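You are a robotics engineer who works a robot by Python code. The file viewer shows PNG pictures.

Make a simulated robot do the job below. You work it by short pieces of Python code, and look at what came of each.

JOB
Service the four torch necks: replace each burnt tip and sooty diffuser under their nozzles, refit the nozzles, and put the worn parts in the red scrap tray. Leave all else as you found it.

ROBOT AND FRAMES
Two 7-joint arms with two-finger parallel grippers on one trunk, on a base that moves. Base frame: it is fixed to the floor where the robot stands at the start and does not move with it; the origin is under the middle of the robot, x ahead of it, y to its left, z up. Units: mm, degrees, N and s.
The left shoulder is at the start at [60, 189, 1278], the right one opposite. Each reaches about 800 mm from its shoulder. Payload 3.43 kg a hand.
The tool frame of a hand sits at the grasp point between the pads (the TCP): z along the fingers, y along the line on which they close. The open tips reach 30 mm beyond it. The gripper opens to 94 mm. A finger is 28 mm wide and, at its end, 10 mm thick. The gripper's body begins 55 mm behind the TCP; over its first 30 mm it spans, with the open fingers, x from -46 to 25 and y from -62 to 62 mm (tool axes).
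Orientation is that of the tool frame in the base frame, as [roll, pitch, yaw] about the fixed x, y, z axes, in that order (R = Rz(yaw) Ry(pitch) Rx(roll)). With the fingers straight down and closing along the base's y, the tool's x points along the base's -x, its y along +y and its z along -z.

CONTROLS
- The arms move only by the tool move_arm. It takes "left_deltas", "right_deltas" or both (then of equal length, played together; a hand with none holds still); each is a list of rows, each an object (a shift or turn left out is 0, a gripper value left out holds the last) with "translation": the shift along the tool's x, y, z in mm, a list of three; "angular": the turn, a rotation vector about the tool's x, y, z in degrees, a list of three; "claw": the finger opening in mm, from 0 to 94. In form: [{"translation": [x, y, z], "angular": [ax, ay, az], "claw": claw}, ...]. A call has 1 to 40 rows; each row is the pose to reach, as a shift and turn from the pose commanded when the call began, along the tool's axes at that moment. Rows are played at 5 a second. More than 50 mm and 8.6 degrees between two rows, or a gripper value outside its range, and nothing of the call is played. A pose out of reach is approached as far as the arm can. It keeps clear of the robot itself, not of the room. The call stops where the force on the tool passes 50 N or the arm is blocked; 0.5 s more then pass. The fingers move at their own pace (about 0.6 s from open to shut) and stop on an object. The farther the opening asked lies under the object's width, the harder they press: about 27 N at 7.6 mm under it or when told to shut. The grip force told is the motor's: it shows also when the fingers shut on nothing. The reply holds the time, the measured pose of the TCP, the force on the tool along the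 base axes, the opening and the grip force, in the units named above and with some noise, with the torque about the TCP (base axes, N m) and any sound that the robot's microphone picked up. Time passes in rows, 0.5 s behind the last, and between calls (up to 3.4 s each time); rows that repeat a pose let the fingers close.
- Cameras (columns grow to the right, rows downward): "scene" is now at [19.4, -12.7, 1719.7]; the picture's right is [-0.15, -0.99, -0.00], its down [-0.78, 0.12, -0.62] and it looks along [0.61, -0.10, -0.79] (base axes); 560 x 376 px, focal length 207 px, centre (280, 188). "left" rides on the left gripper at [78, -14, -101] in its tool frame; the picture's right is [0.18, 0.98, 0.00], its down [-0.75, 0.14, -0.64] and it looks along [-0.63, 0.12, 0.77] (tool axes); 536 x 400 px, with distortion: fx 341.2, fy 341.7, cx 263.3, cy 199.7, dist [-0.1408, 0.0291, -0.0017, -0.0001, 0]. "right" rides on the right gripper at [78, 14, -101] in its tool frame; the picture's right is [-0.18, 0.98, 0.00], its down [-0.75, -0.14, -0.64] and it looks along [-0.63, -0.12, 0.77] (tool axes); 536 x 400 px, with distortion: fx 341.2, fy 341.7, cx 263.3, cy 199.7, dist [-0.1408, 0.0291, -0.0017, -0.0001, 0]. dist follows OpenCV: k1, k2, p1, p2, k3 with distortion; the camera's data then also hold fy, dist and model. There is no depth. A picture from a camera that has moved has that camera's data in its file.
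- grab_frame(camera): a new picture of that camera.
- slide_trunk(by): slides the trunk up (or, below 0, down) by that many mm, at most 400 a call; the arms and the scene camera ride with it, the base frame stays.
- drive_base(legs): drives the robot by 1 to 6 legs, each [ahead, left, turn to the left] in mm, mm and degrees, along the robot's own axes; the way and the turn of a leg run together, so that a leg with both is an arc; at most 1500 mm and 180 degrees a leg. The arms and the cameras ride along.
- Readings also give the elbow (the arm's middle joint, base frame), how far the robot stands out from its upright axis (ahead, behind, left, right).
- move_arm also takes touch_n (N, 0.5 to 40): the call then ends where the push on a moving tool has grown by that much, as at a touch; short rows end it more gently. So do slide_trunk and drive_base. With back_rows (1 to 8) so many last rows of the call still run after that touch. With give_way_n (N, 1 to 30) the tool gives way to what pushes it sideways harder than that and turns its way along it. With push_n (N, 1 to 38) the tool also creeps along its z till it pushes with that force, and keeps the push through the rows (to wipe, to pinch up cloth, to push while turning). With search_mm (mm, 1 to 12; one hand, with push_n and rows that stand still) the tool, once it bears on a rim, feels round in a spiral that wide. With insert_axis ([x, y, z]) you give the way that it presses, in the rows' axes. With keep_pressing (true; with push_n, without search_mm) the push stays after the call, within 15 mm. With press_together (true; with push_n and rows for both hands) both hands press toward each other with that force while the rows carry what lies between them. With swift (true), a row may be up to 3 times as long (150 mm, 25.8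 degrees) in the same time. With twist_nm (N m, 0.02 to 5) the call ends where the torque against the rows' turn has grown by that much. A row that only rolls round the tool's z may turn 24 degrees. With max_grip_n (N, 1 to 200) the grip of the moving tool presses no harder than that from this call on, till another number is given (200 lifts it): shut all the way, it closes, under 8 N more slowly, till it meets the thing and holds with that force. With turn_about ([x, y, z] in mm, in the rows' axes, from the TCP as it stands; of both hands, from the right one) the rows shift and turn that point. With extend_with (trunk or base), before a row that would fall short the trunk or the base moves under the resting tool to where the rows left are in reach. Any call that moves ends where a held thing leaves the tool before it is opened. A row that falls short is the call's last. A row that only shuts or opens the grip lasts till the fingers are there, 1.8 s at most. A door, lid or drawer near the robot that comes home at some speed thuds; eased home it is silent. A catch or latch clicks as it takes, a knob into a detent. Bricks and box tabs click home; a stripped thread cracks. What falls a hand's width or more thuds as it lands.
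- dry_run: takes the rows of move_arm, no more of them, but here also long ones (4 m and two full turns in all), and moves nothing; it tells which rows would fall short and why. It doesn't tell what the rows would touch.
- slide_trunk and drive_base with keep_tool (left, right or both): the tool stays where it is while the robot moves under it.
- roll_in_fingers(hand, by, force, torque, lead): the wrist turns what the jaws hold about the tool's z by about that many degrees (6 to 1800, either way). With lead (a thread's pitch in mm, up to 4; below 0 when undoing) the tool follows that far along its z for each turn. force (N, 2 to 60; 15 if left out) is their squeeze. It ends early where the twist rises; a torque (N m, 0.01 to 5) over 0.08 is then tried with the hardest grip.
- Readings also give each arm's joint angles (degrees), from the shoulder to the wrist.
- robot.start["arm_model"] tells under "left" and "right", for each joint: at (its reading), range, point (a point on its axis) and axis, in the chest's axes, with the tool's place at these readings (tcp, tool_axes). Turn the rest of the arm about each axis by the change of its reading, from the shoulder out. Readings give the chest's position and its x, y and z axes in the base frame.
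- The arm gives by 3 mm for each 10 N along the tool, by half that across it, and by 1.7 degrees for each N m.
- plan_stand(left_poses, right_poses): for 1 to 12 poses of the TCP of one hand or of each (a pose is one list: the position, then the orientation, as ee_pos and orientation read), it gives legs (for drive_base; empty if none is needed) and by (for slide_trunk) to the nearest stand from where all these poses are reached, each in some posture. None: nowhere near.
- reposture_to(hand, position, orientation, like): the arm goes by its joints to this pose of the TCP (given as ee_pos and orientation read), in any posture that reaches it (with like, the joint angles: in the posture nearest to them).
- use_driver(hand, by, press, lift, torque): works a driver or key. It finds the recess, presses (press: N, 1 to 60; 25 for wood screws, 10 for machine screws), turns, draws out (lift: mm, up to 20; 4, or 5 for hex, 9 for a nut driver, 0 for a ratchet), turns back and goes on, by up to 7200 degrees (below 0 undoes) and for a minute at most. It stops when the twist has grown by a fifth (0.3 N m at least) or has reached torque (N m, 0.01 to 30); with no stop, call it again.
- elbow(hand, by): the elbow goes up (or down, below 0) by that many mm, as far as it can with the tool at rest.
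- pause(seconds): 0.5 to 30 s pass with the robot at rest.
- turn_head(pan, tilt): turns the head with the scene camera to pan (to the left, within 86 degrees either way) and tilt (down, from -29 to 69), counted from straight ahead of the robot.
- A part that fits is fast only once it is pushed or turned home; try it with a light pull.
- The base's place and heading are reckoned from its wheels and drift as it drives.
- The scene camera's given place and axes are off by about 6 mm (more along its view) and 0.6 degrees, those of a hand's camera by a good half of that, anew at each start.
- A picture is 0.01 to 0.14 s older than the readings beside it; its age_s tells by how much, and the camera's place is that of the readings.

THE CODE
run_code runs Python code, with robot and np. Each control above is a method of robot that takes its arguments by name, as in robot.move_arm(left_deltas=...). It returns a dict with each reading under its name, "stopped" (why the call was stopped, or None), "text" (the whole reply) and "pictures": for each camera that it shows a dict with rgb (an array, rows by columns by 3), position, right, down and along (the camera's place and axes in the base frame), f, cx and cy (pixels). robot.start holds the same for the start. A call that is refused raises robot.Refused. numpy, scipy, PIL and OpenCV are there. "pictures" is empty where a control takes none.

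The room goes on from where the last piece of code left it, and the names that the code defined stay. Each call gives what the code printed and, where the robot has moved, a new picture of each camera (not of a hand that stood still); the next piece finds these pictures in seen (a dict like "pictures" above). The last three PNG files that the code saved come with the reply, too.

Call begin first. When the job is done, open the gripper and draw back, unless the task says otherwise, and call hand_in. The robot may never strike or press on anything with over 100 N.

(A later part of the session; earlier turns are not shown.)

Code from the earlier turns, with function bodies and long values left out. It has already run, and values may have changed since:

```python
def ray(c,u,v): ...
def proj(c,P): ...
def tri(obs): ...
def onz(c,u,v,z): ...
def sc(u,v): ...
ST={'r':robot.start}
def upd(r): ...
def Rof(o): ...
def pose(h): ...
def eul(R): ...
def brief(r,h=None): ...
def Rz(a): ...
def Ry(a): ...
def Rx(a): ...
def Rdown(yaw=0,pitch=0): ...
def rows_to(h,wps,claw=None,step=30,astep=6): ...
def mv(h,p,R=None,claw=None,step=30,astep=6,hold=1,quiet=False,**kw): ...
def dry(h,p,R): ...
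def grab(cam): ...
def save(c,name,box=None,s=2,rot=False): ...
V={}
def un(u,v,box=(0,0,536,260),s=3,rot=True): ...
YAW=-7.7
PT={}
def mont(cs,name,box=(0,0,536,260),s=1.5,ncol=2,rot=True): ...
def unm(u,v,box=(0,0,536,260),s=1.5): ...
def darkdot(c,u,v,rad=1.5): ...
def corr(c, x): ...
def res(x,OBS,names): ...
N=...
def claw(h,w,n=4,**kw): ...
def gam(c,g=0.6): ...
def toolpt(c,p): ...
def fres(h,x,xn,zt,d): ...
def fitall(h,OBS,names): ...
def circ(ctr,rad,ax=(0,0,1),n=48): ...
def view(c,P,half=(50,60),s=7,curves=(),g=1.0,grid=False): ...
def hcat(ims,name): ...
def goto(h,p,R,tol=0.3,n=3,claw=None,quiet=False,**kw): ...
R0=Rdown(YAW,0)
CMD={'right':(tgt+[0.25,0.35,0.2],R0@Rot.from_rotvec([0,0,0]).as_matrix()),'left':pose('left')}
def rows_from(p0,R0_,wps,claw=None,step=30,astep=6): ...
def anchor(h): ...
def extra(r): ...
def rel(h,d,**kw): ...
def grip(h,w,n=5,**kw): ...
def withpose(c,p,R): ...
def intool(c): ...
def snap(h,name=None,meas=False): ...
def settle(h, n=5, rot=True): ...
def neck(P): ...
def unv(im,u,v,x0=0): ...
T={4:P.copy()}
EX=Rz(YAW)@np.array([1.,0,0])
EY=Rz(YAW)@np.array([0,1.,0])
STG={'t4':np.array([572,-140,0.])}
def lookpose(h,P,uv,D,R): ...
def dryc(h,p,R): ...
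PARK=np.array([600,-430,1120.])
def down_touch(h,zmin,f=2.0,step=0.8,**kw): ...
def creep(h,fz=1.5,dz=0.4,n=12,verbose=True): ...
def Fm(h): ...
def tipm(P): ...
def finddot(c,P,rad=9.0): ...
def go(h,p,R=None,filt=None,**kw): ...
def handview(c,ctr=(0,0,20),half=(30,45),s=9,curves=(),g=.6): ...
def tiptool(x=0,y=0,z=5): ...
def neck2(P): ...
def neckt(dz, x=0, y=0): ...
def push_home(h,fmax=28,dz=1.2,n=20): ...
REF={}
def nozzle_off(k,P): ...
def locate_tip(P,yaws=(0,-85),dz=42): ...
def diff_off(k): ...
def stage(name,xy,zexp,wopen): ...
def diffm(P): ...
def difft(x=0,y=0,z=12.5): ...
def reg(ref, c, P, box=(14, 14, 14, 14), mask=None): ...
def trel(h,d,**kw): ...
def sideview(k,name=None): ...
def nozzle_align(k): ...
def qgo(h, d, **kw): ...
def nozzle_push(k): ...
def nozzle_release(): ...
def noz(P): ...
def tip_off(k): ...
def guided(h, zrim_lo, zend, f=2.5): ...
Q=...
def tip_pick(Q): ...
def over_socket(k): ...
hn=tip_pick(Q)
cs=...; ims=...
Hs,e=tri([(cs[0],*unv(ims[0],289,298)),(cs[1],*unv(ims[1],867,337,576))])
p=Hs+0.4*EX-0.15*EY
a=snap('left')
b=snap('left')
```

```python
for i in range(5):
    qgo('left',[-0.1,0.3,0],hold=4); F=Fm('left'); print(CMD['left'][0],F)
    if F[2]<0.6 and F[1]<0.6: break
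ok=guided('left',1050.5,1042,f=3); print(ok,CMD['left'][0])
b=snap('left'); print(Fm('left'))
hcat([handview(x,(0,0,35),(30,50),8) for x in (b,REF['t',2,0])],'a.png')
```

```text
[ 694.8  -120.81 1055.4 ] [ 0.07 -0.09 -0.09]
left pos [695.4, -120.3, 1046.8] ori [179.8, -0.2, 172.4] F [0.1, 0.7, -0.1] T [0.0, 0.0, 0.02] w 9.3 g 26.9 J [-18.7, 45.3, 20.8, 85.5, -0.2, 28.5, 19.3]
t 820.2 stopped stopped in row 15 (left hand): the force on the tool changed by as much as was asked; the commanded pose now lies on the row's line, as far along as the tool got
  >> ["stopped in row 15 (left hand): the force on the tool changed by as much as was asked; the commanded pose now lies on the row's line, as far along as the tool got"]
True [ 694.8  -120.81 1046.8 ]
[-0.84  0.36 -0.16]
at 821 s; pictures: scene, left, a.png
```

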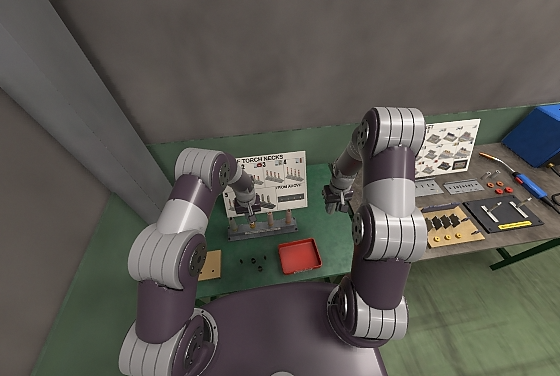

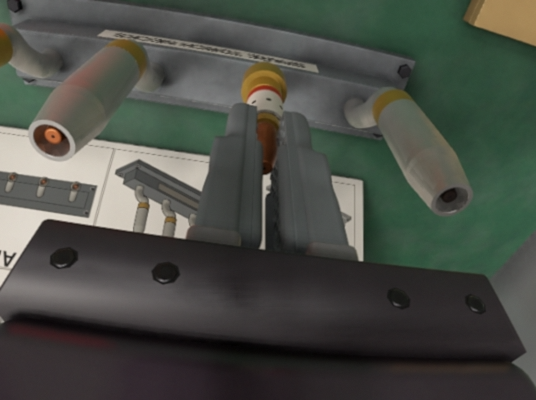

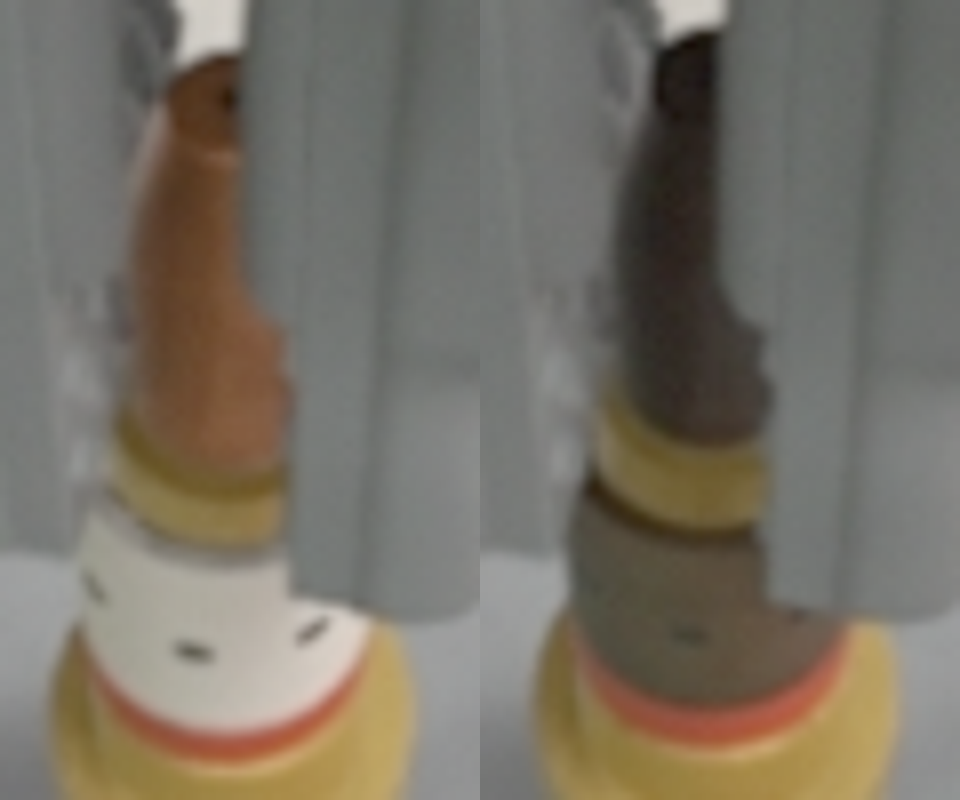

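```python
def tip_release(k):
    creep('left',fz=5,dz=0.5,n=8)
    qgo('left',[0,0,1.0]); print(Fm('left'))
    grip('left',24,n=4)
    p=CMD['left'][0].copy(); p[2]=1090
    go('left',p,None,step=8,filt=False,touch_n=5)
tip_release(2)
c=sideview(2,'L2c')
hcat([view(c,T[2]-[0,0,35],(35,70),7,g=.8),view(V['L3c'],T[3]-[0,0,35],(35,70),7,g=.8)],'a.png')
LPARK=np.array([570,130,1120.])
go('left',LPARK,R0)
a,b=nozzle_align(2)
hcat([handview(x,(0,0,60),(40,55),7,g=.8) for x in (b,REF[2,48],REF[3,48])],'b.png')
```

```text
1046.3 [695.3, -120.6, 1046.8] [-0.1  0.7 -0.2] [0.02, 0.04, -0.05]
1045.8 [695.3, -120.6, 1046.7] [-0.4  2.5  2.9] [0.13, -0.01, -0.02]
1045.3 [695.2, -120.6, 1046.5] [-0.9  3.   4. ] [0.1, 0.0, 0.01]
1044.8 [695.3, -120.7, 1046.3] [-0.4  2.7  4.2] [0.04, 0.0, 0.04]
1044.3 [695.1, -119.7, 1047.4] [-1.1  1.4  4.6] [0.01, 0.02, -0.01]
1043.8 [695.1, -119.7, 1047.2] [-0.2  2.8  5.2] [0.07, 0.01, 0.03]
[0.28 0.67 2.23]
left pos [694.1, -120.6, 1046.1] ori [179.8, 0.0, 172.7] F [0.3, 0.4, 0.6] T [0.03, 0.02, 0.01] w 23.4 g 0.0 J [-18.8, 45.3, 21.0, 85.6, -0.4, 28.0, 19.8]
t 829.5 stopped None
left pos [694.8, -120.7, 1090.8] ori [179.8, 0.0, 172.7] F [0.6, -1.0, 0.0] T [0.01, 0.04, -0.06] w 23.4 g 0.1 J [-18.7, 39.4, 19.4, 88.3, -0.3, 32.8, 19.7]
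t 831.9 stopped None
left pos [567.3, 129.7, 1119.4] ori [-179.9, 0.2, 172.6] F [-0.5, 0.0, 0.4] T [-0.02, 0.04, 0.02] w 93.7 g 0.1 J [20.5, 25.5, 7.6, 137.6, 1.3, 9.0, -21.1]
t 839.4 stopped None
settle [ 694.98 -120.3  1122.  ] [-179.75   -0.3   172.17] [0.7  0.37 0.95]
right pos [692.0, -120.0, 1098.4] ori [179.9, 0.3, 172.4] F [-0.9, 0.1, -0.3] T [0.01, 0.01, -0.01] w 25.1 g 27.1 J [-30.4, 50.2, 5.0, 85.9, 0.0, 38.4, 30.1]
t 848.1 stopped None
reg px [ 0.88 -0.38] score 0.933 tool shift [0.12 0.59 0.  ]
right pos [692.1, -119.1, 1064.8] ori [179.9, 0.3, 172.4] F [-0.1, 0.0, -1.8] T [0.02, -0.01, 0.02] w 25.1 g 27.1 J [-30.5, 54.1, 6.3, 83.9, 0.0, 35.2, 30.1]
t 852.1 stopped None
reg px [-1.25  0.38] score 0.888 tool shift [-0.07 -0.72  0.  ]
reg px [-0.5 -1. ] score 0.926 tool shift [ 0.6  -0.15  0.  ]
reg px [-0.5 -1. ] score 0.926 tool shift [ 0.6  -0.15  0.  ]
at 856 s; pictures: scene, right, left, a.png, b.png
```

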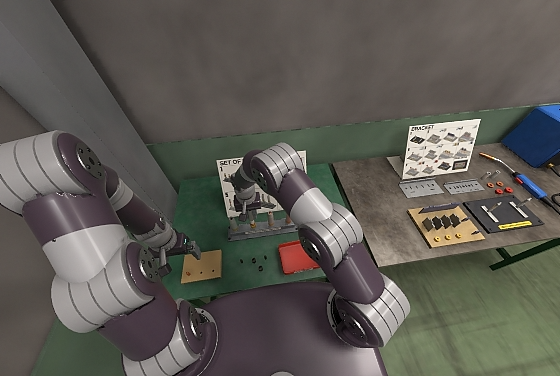

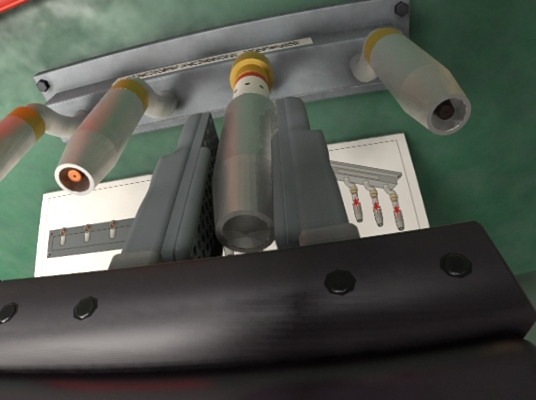

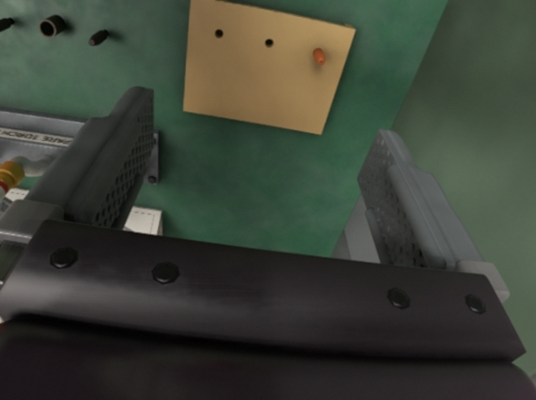

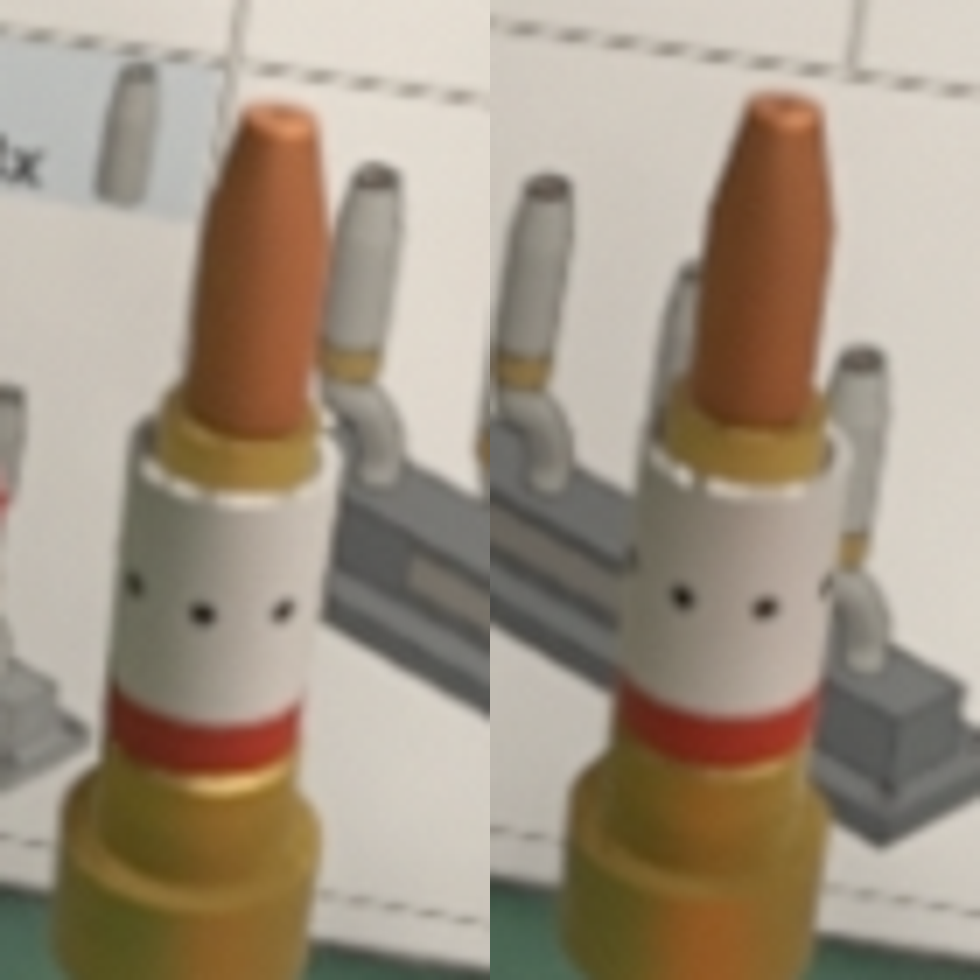

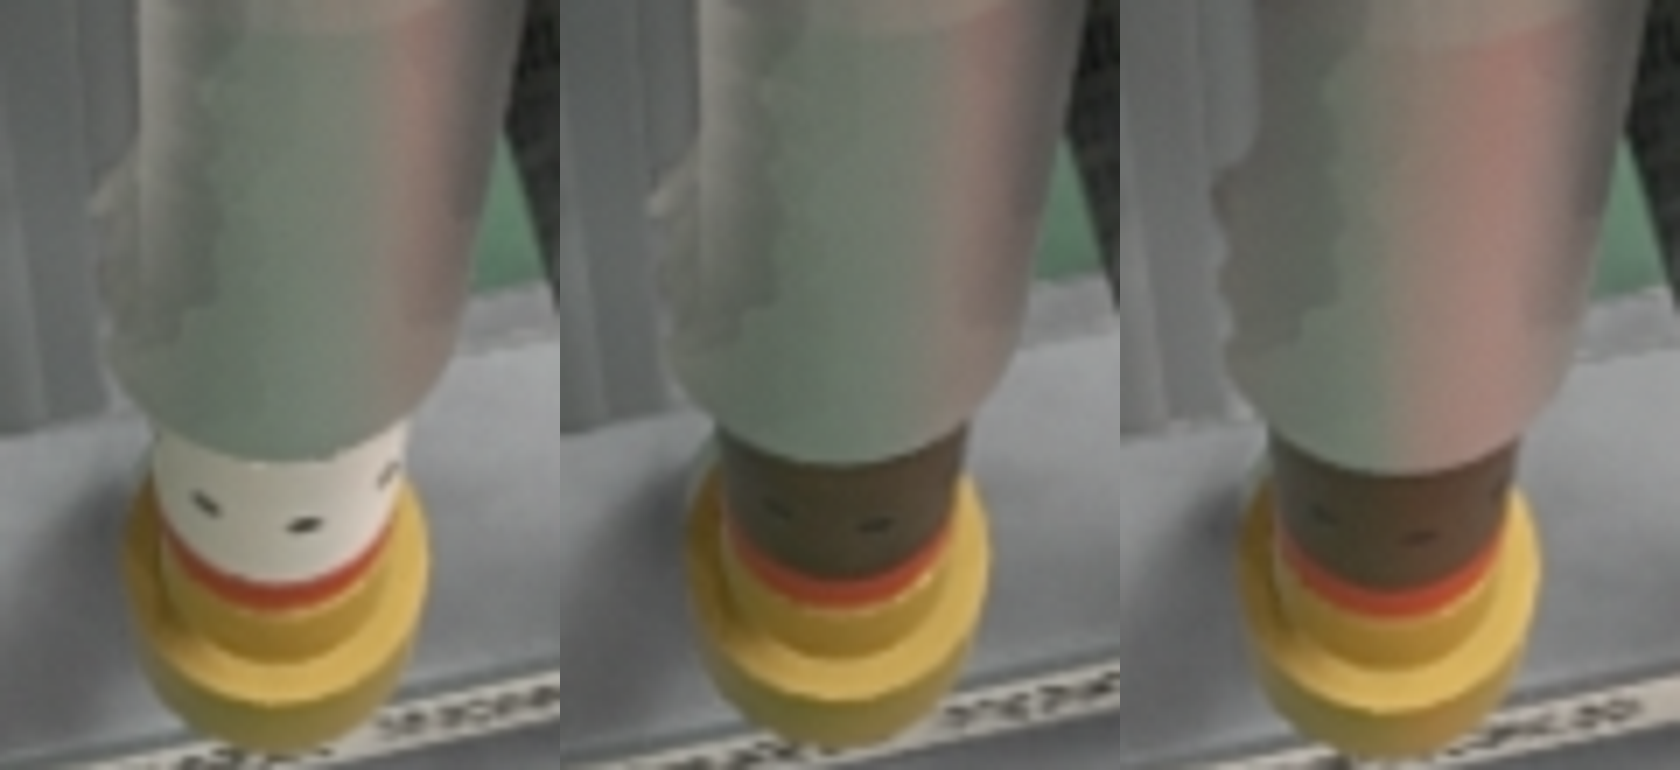

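```python
trel('right',[0.4,-0.5,0],quiet=True,hold=3)
ok=nozzle_push(2); print(ok)
b=snap('right')
hcat([handview(x,(0,0,15),(50,95),5,g=.8) for x in (b,REF[2,0])],'a.png')
```

```text
right pos [691.9, -120.7, 1030.7] ori [179.8, 0.3, 172.4] F [0.1, -0.5, -1.0] T [0.02, -0.01, 0.0] w 25.1 g 27.3 J [-30.3, 58.2, 7.7, 81.6, 0.0, 32.0, 30.0]
t 864.1 stopped None
[ 692.55 -120.54 1030.  ] [ 0.22 -0.15 -0.93]
1028.8 1027.4 [ 1.36 -0.21 -0.77]
1027.6 1026.9 [ 2.36 -1.99  0.97]
1026.4 1027.2 [ 2.49 -1.83  1.06]
1025.2 1027.9 [ 2.09 -1.91  1.99]
1024.0 1026.3 [ 0.07 -1.51  3.16]
1022.8 1025.9 [0.42 0.33 4.49]
1021.6 1024.3 [0.21 0.6  4.21]
1020.4 1023.9 [-0.36 -0.53  6.49]
1019.2 1023.4 [-0.18 -1.    8.45]
1018.0 1023.2 [-0.31 -1.35  9.23]
1016.8 1022.6 [-0.94 -1.51 11.82]
1015.6 1021.3 [-1.5  -1.95 13.23]
1014.4 1018.9 [ 0.79 -2.35 10.63]
  >> heard: snap
1013.2 1018.5 [ 1.21 -0.78 10.87]
1012.0 1018.3 [ 0.74 -2.18 13.23]
1010.8 1018.3 [-1.4  -2.31 15.77]
True
at 881 s; pictures: scene, right, a.png
```

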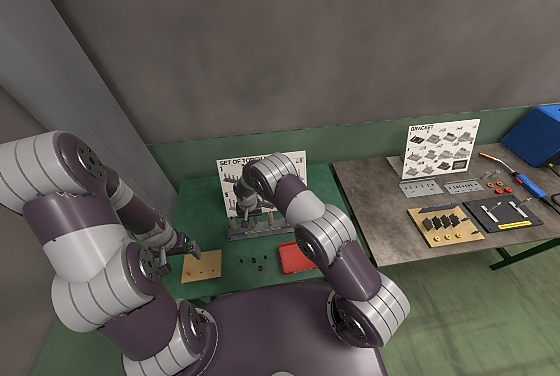

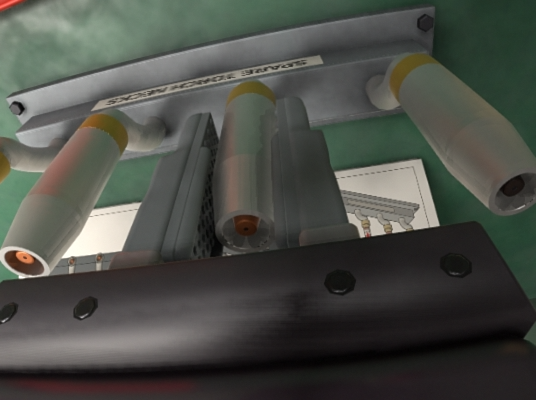

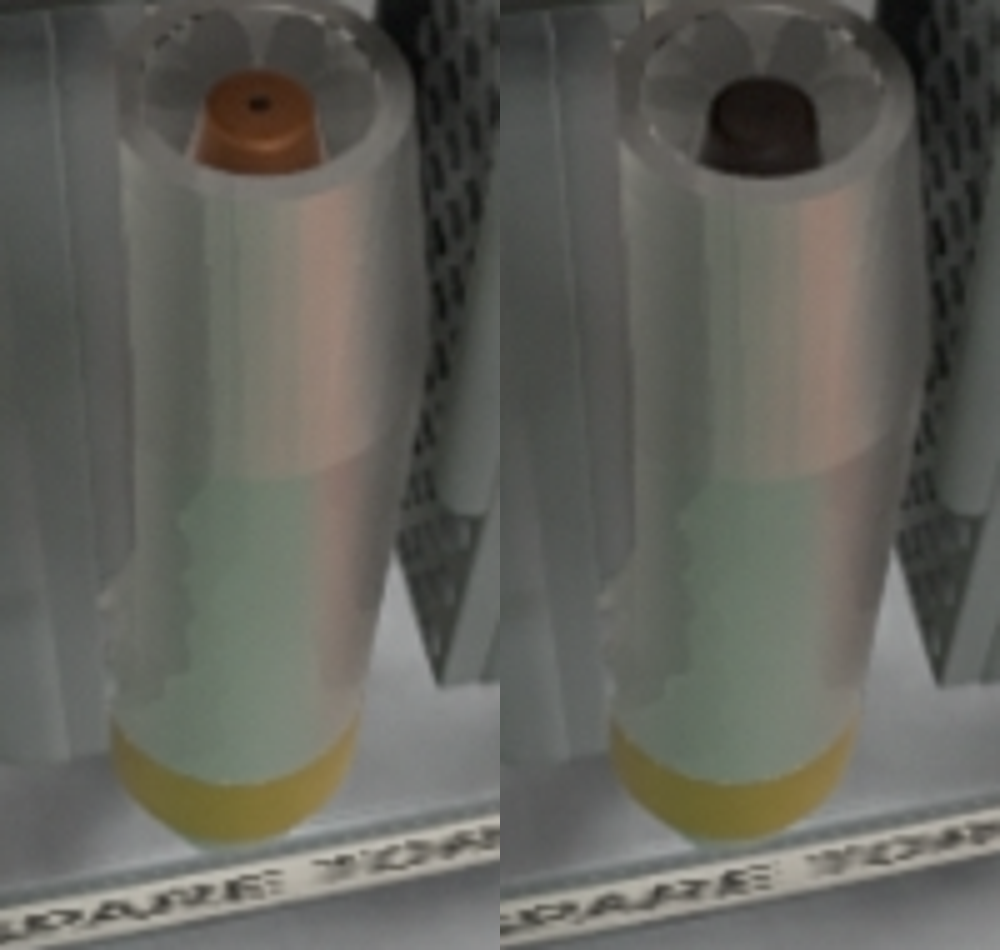

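```python
nozzle_release()
N[1]=N[2]+80*EY+[-0.7,0,0]
print(dryc('right',N[1]+[0,0,82],R0))
go('right',N[1]+[0,0,45],R0)
settle('right',4)
go('right',N[1]+[0,0,45],R0)
b=snap('right')
im=view(b,N[1]-[0,0,30],(45,60),8,noz(N[1]),g=.8); hcat([im],'a.png')
```

```text
[1.33 2.05 2.1 ]
[ 692.59 -120.57 1017.1 ] [1.01 0.03 2.29]
[ 692.59 -120.57 1017.9 ] [ 0.74 -0.9  -0.26]
[ 692.59 -120.57 1018.7 ] [ 2.8  -1.92 -0.09]
[ 692.59 -120.57 1019.5 ] [ 3.72 -1.57 -2.38]
[ 692.59 -120.57 1020.3 ] [ 3.71  0.83 -4.65]
[ 0.92 -0.35 -3.01]
right pos [691.7, -119.7, 1019.5] ori [179.8, 0.3, 172.4] F [-0.3, -0.5, -0.5] T [0.0, 0.0, 0.01] w 45.6 g 0.1 J [-30.4, 59.8, 8.1, 80.3, -0.1, 31.4, 30.1]
t 889.8 stopped None
right pos [690.5, -121.2, 1089.0] ori [180.0, 0.4, 172.5] F [0.4, -0.1, -0.1] T [-0.04, 0.01, 0.0] w 45.6 g 0.0 J [-30.4, 50.5, 6.6, 85.0, -0.1, 37.5, 30.1]
t 891.5 stopped None
every row is in reach
right pos [702.3, -42.1, 1087.7] ori [179.8, 0.3, 172.2] F [0.3, -0.3, -0.3] T [0.01, 0.01, -0.01] w 45.6 g 0.1 J [-38.0, 59.1, 2.6, 71.8, -0.2, 46.1, 37.8]
t 892.7 stopped None
settle [ 703.12  -40.85 1087.95] [179.83   0.07 172.22] [0.7  0.75 0.3 ]
right pos [704.5, -40.2, 1088.9] ori [179.9, -0.1, 172.3] F [0.0, 0.4, 0.2] T [0.01, 0.03, 0.02] w 45.6 g 0.0 J [-37.9, 59.5, 2.6, 70.8, 0.1, 47.1, 37.5]
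t 897.1 stopped None
at 898 s; pictures: scene, right, a.png
```

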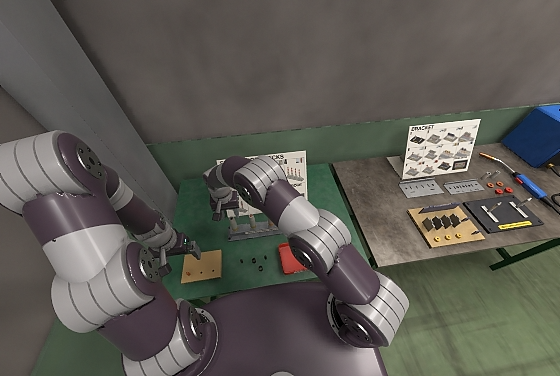

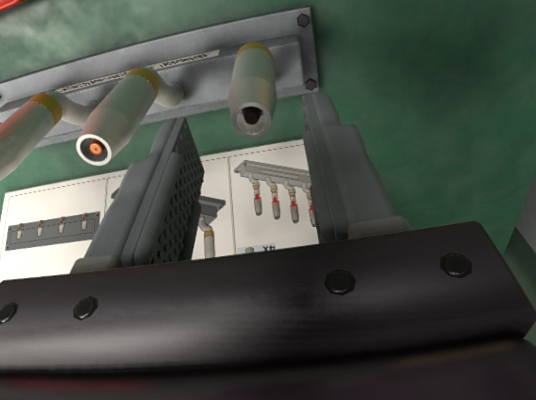

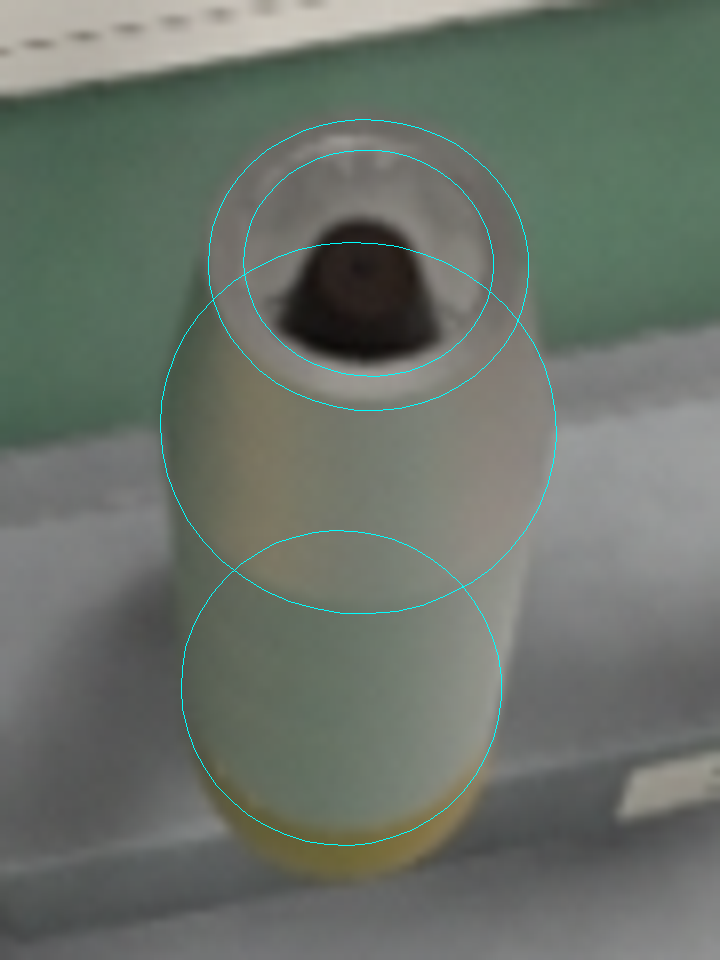

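```python
N[1]=N[1]+[0.2,0.2,0]
ok=nozzle_off(1,N[1]); print(ok)
hcat([handview(REF[1,dz],(0,0,60),(45,60),6,g=.8) for dz in (0,48,80) if (1,dz) in REF],'a.png')
```

```text
right pos [703.7, -40.6, 1016.6] ori [180.0, -0.2, 172.3] F [0.4, 0.1, 0.4] T [0.05, 0.02, 0.0] w 43.7 g 0.1 J [-37.9, 68.4, 4.4, 65.2, 0.1, 42.0, 37.5]
t 901.8 stopped None
right pos [703.4, -40.2, 1016.6] ori [-179.7, 0.2, 172.3] F [-0.6, -0.9, 0.6] T [0.01, 0.04, -0.02] w 24.5 g 27.1 J [-38.1, 68.2, 4.5, 65.5, -0.4, 41.7, 38.1]
t 903.6 stopped None
side force [-0.19 -0.27  0.05]
1020.0 [703.4, -40.2, 1016.6] [ 0.58 -0.46 -5.21]
  !! off command by [-0.29  0.28 -4.9 ]
1022.0 [703.5, -40.3, 1017.1] [ -0.17  -1.04 -12.47]
  !! off command by [ 1.41 -0.02 -4.5 ]
1024.0 [705.2, -40.6, 1019.5] [ -1.05  -1.24 -13.22]
  >> ['heard: pop']
1026.0 [703.9, -40.5, 1026.4] [-0.4  -3.14 -3.13]
1028.0 [702.9, -39.7, 1028.2] [ 0.78 -1.7  -0.78]
right pos [703.5, -40.6, 1047.1] ori [179.9, 0.0, 172.3] F [0.5, 0.3, -0.8] T [0.01, 0.02, 0.02] w 24.5 g 27.4 J [-38.0, 63.9, 4.4, 68.1, -0.1, 43.4, 37.7]
t 911.3 stopped None
right pos [704.0, -41.0, 1066.1] ori [179.9, 0.0, 172.3] F [0.4, -0.5, -2.0] T [-0.01, 0.04, 0.01] w 24.5 g 26.6 J [-38.1, 61.7, 4.0, 69.1, -0.1, 45.0, 37.8]
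t 913.4 stopped None
right pos [703.3, -41.1, 1097.9] ori [179.9, 0.0, 172.3] F [-0.9, -0.6, -1.0] T [-0.03, 0.0, 0.0] w 24.5 g 27.9 J [-38.1, 57.9, 3.3, 70.7, -0.1, 47.9, 37.8]
t 916.1 stopped None
right pos [702.9, -40.1, 1123.7] ori [179.9, 0.0, 172.3] F [-0.6, 0.0, -1.3] T [0.03, 0.02, 0.01] w 24.5 g 27.1 J [-38.1, 55.4, 2.6, 71.4, -0.1, 50.5, 37.8]
t 917.9 stopped None
True
at 918 s; pictures: scene, right, a.png
```

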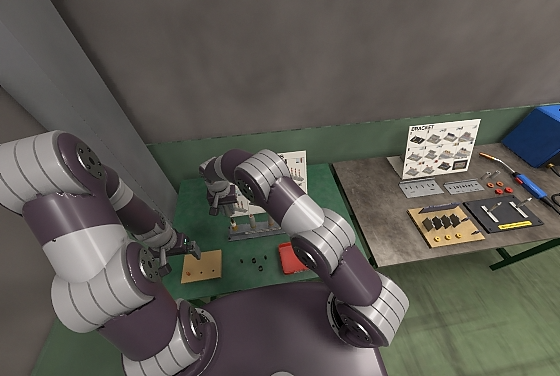

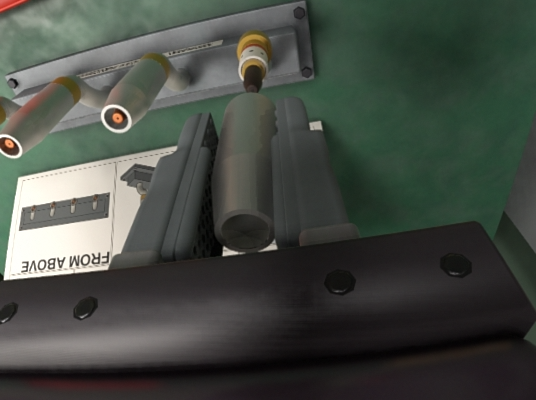

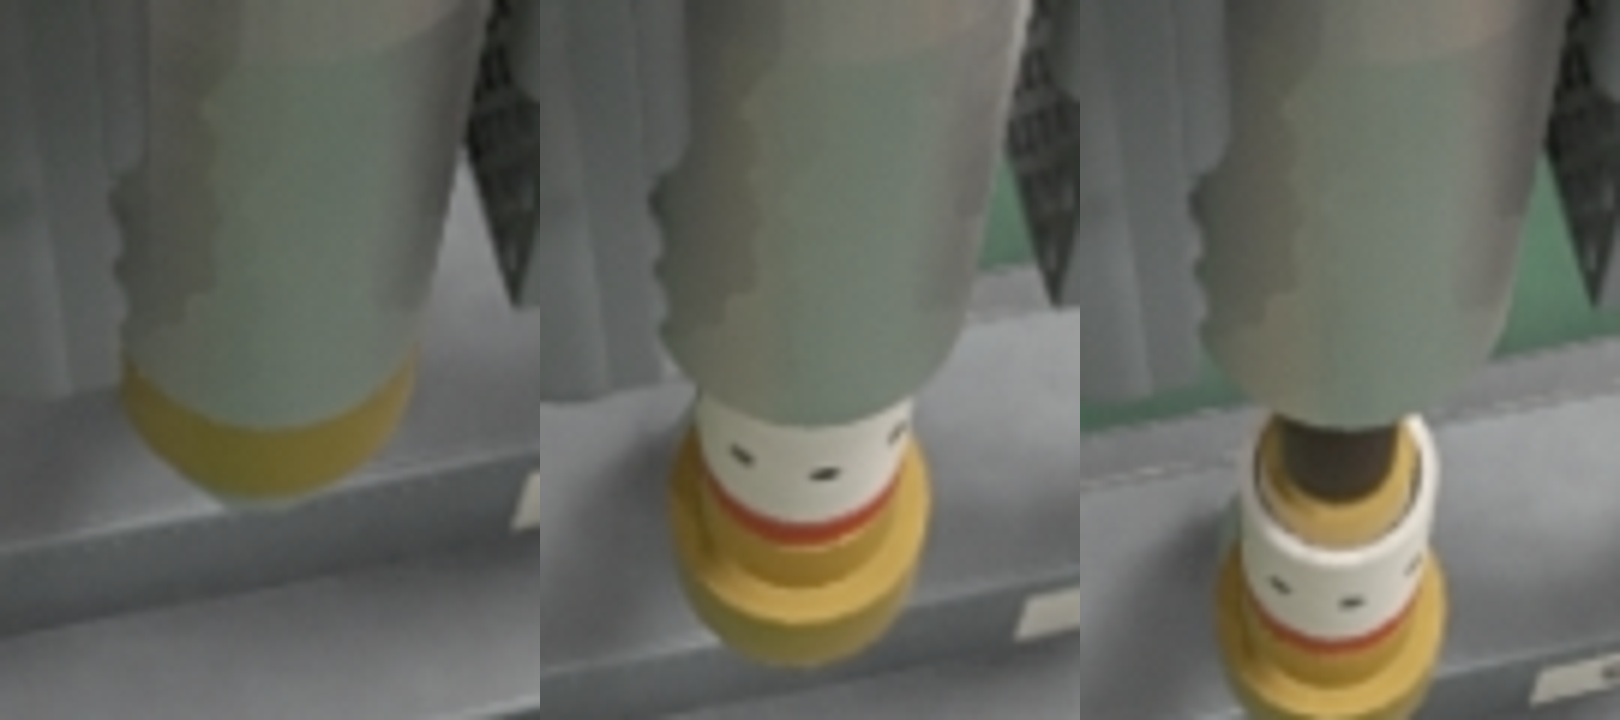

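```python
go('right',PARK,R0)
T[1]=T[2]+80*EY+[-0.5,0,0]
go('left',T[1]+[-30,0,65],R0,claw=36)
go('left',T[1]+[0,0,50],R0)
settle('left',4)
cs=[]
for yw in (-85,0):
    go('left',T[1]+[0,0,42],Rdown(YAW+yw,0),astep=8,quiet=True,filt=False); cs.append(snap('left'))
ims=[view(c,T[1]-[0,0,35],(28,48),10,neck(T[1])+neck2(T[1])[-2:],g=.6) for c in cs]
hcat(ims,'a.png')
```

```text
right pos [599.5, -431.3, 1120.0] ori [179.9, 0.0, 172.3] F [-0.5, -0.3, -1.0] T [-0.01, 0.03, 0.02] w 24.5 g 26.5 J [13.0, 30.5, 15.0, 108.5, 0.2, 25.9, -13.5]
t 922.0 stopped None
left pos [673.5, -39.8, 1107.1] ori [-180.0, 0.0, 172.5] F [0.0, -0.1, -0.5] T [0.01, 0.0, -0.02] w 36.3 g 0.0 J [-9.4, 39.9, 3.7, 111.4, -0.1, 24.9, 10.1]
t 924.1 stopped None
left pos [705.8, -40.3, 1089.7] ori [-180.0, 0.1, 172.5] F [0.2, 1.1, -0.4] T [-0.01, 0.0, -0.01] w 36.3 g 0.1 J [-8.1, 46.0, 2.7, 103.7, 0.0, 27.4, 8.7]
t 925.1 stopped None
settle [ 707.27  -42.12 1089.12] [179.88  -0.03 172.47] [0.74 0.23 0.4 ]
at 935 s; pictures: scene, right, left, a.png
```

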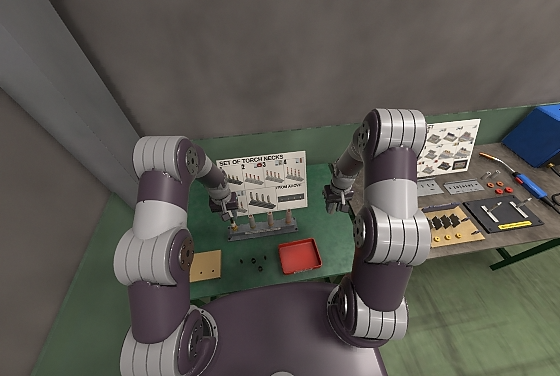

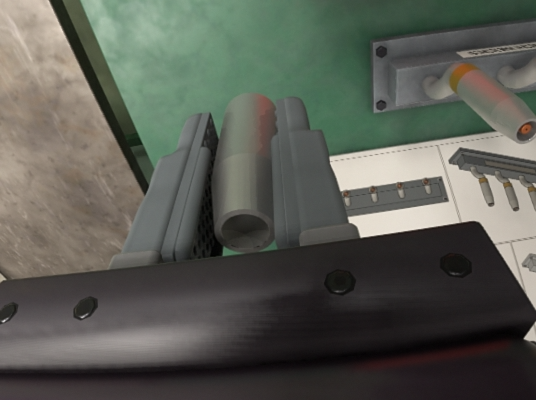

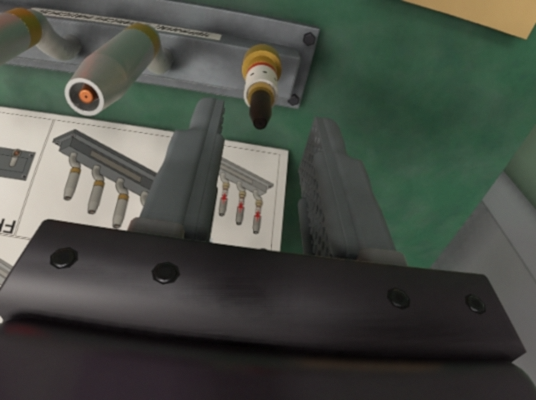

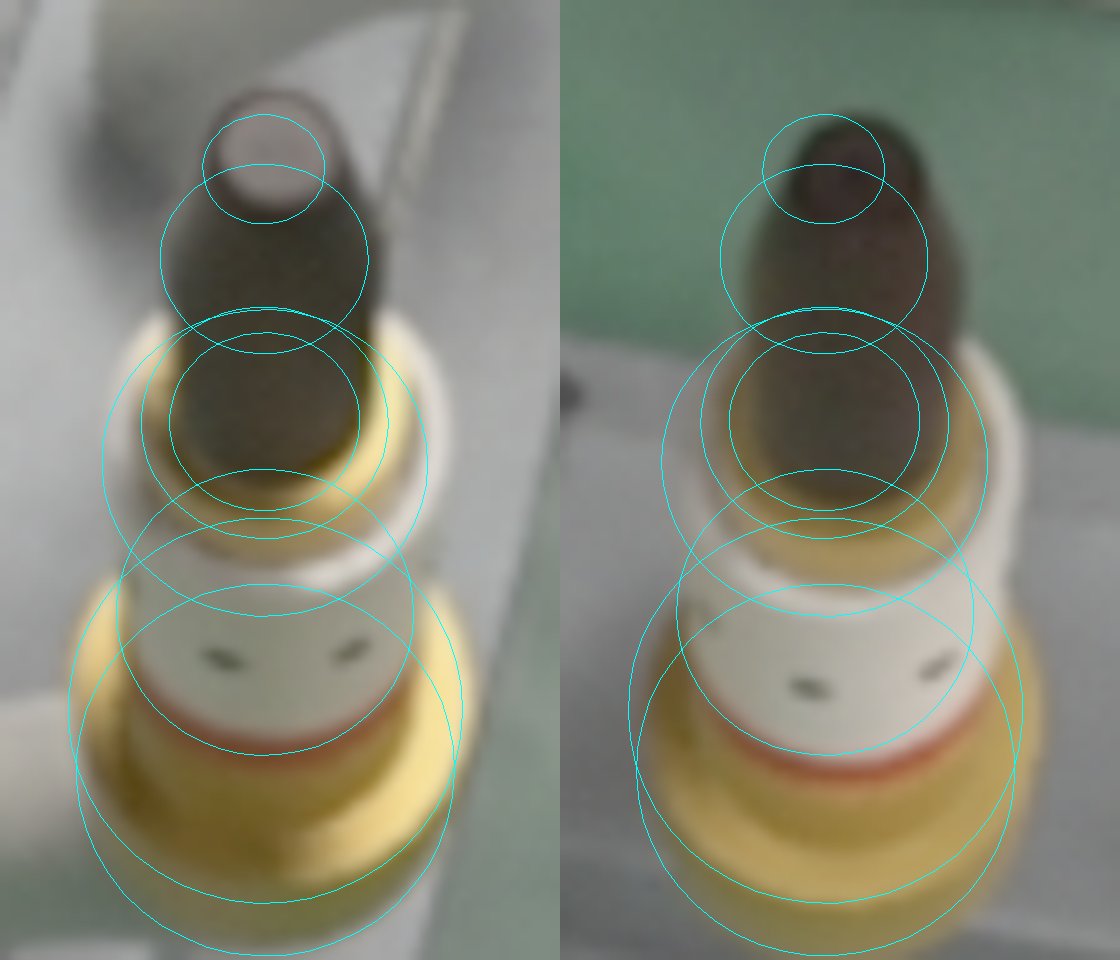

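```python
Q,e=tri([(cs[0],*unv(ims[0],275,153)),(cs[1],*unv(ims[1],857,175,560))]); print(Q,e)
T[1]=np.array([Q[0],Q[1],1040.4])
ok=tip_off(1); print(ok)
if ok: ok=stage('t1',(542,-56),891.3,26); print(ok)
if ok:
    rel('left',[0,0,30],filt=False)
    D=PT['tA'].copy(); D[2]=896
    go('left',[560,60,972],R0)
    go('left',D+[0,0,60],R0,claw=30)
    settle('left',3)
    Q,cs=locate_tip(D,yaws=(-80,0))
    hcat([view(c,Q-[0,0,12],(25,35),10,tipm(Q)+[Q[None]],g=.7) for c in cs]+[view(V['Stt1'],STG['t1']-[0,0,25],(70,70),5,g=.6)],'a.png')
```

```text
[ 705.33  -41.99 1039.83] [0.3, 0.3]
left pos [703.7, -41.1, 1044.9] ori [-179.8, 0.1, 172.4] F [1.0, -0.2, 0.4] T [-0.02, 0.02, 0.01] w 24.2 g 0.1 J [-8.2, 49.3, 9.1, 98.8, 0.4, 22.7, 8.3]
t 938.0 stopped None
left pos [704.0, -40.6, 1045.2] ori [-179.8, 0.1, 172.4] F [0.2, -0.4, 0.9] T [-0.02, -0.04, 0.02] w 9.8 g 26.8 J [-8.1, 49.3, 9.1, 98.7, 0.3, 22.8, 8.2]
t 940.0 stopped None
side force [-0.01  0.01  0.8 ]
left pos [705.5, -41.6, 1049.3] ori [-179.9, -0.1, 172.4] F [-0.5, 0.8, -0.5] T [0.04, -0.03, -0.01] w 9.8 g 27.0 J [-8.2, 48.9, 9.0, 98.9, 0.2, 23.2, 8.4]
t 941.5 stopped None
left pos [705.6, -41.0, 1059.7] ori [-179.9, 0.0, 172.4] F [-0.4, 0.2, -0.2] T [0.03, 0.0, 0.01] w 9.8 g 27.0 J [-8.2, 47.3, 8.6, 99.5, 0.3, 24.4, 8.4]
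t 943.8 stopped None
left pos [705.9, -40.8, 1083.1] ori [-179.9, 0.0, 172.4] F [-0.4, 0.0, -0.2] T [-0.02, -0.01, 0.0] w 9.8 g 26.7 J [-8.1, 44.1, 7.8, 100.9, 0.3, 27.0, 8.3]
t 947.3 stopped None
left pos [704.4, -42.4, 1104.8] ori [-179.9, -0.1, 172.4] F [0.2, -0.2, 0.0] T [0.03, 0.0, 0.01] w 9.8 g 27.1 J [-8.1, 41.5, 7.1, 101.8, 0.3, 29.5, 8.3]
t 948.7 stopped None
True
left pos [543.0, -55.7, 892.5] ori [-179.9, 0.0, 172.4] F [0.5, -0.1, 0.1] T [0.0, 0.01, -0.02] w 9.8 g 26.7 J [-20.9, 61.6, 30.8, 101.2, -0.4, -13.8, 21.8]
t 958.8 stopped stopped in row 15 (left hand): the force on the tool changed by as much as was asked; the commanded pose now lies on the row's line, as far along as the tool got
  >> ["stopped in row 15 (left hand): the force on the tool changed by as much as was asked; the commanded pose now lies on the row's line, as far along as the tool got"]
892.2 [542.9, -55.9, 892.3] [-0.8  0.2  3.1] [0.04, 0.01, -0.01]
[542.  -56.  892.2] [0.21 0.29 1.85]
left pos [543.4, -56.0, 890.5] ori [180.0, -0.1, 172.4] F [0.3, -0.2, 0.3] T [0.0, 0.01, 0.01] w 14.3 g 0.0 J [-21.0, 61.8, 30.8, 101.0, -0.2, -13.7, 21.7]
t 961.1 stopped None
left pos [543.5, -56.3, 890.0] ori [180.0, 0.1, 172.3] F [0.8, 0.0, -0.1] T [-0.02, -0.01, 0.01] w 26.4 g 0.0 J [-21.1, 61.8, 30.9, 101.0, 0.2, -14.0, 21.4]
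t 962.0 stopped None
left pos [543.2, -55.9, 941.8] ori [180.0, 0.1, 172.3] F [-0.7, 0.5, 0.5] T [0.04, 0.0, 0.02] w 26.4 g 0.1 J [-21.0, 51.9, 30.7, 109.0, 0.1, -11.9, 21.2]
t 963.4 stopped None
True
left pos [543.0, -56.9, 972.2] ori [180.0, 0.2, 172.3] F [-0.1, 0.1, 0.4] T [0.0, 0.0, 0.01] w 26.4 g 0.1 J [-21.0, 46.1, 30.0, 113.4, 0.2, -9.8, 21.2]
t 964.8 stopped None
left pos [560.1, 59.0, 971.0] ori [-179.9, 0.1, 172.3] F [-0.6, -0.3, 0.1] T [0.0, 0.01, -0.04] w 26.4 g 0.0 J [4.6, 44.9, 32.5, 115.3, -0.5, -12.9, -3.7]
t 966.3 stopped None
left pos [593.3, 187.2, 951.9] ori [-179.9, 0.1, 172.3] F [-0.3, -0.5, 0.6] T [-0.02, -0.01, -0.02] w 30.4 g 0.0 J [29.8, 50.9, 28.3, 104.0, -2.2, -3.4, -27.2]
t 968.7 stopped None
settle [593.93 187.13 954.03] [-179.9    -0.07  172.27] [0.21 0.12 0.68]
tip [593.57 185.37 896.15] [0.0, 0.0]
at 978 s; pictures: scene, left, a.png
```

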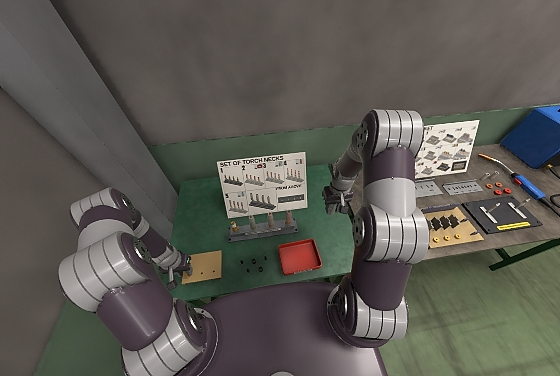

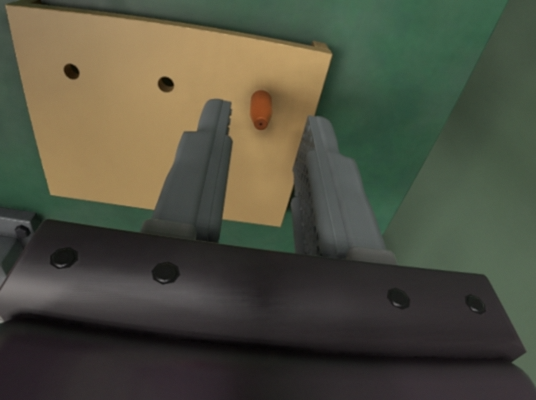

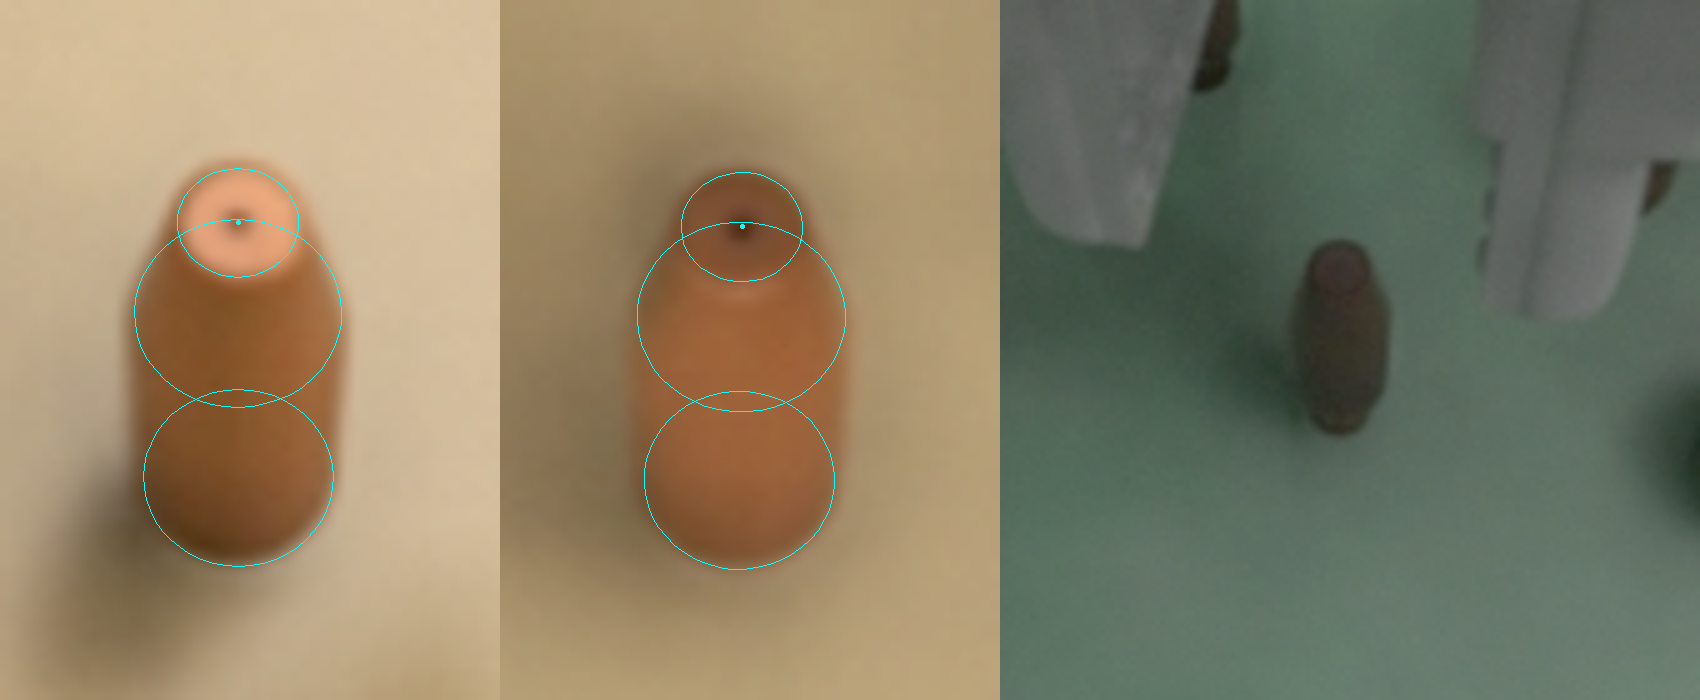

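```python
hn=tip_pick(Q)
if hn is not None:
    cs,ims=over_socket(1)
    hcat(ims+[handview(x,half=(18,45),curves=tiptool()) for x in (cs[1],V['H4new'])],'a.png')
```

```text
left pos [593.6, 185.5, 902.4] ori [179.8, 0.0, 172.1] F [0.3, -0.3, -0.7] T [0.0, -0.01, 0.03] w 23.5 g 0.0 J [29.4, 50.2, 49.2, 81.3, 5.4, -0.8, -34.8]
t 981.0 stopped None
left pos [593.4, 185.0, 902.5] ori [179.9, -0.1, 172.1] F [0.2, -0.4, 0.2] T [0.01, 0.01, -0.04] w 9.6 g 26.6 J [29.4, 50.3, 48.9, 81.6, 5.6, -0.8, -34.9]
t 983.0 stopped None
[ 0.08 -0.04  0.08]
left pos [593.4, 186.4, 921.8] ori [179.9, -0.1, 172.1] F [0.0, -0.3, 0.0] T [-0.02, 0.0, -0.03] w 9.6 g 26.7 J [29.4, 47.7, 46.1, 86.9, 6.6, -0.8, -35.9]
t 985.6 stopped None
settle [ 692.4   -43.12 1103.15] [179.82   0.15 172.13] [0.64 0.58 0.38]
at 1003 s; pictures: scene, left, a.png
```

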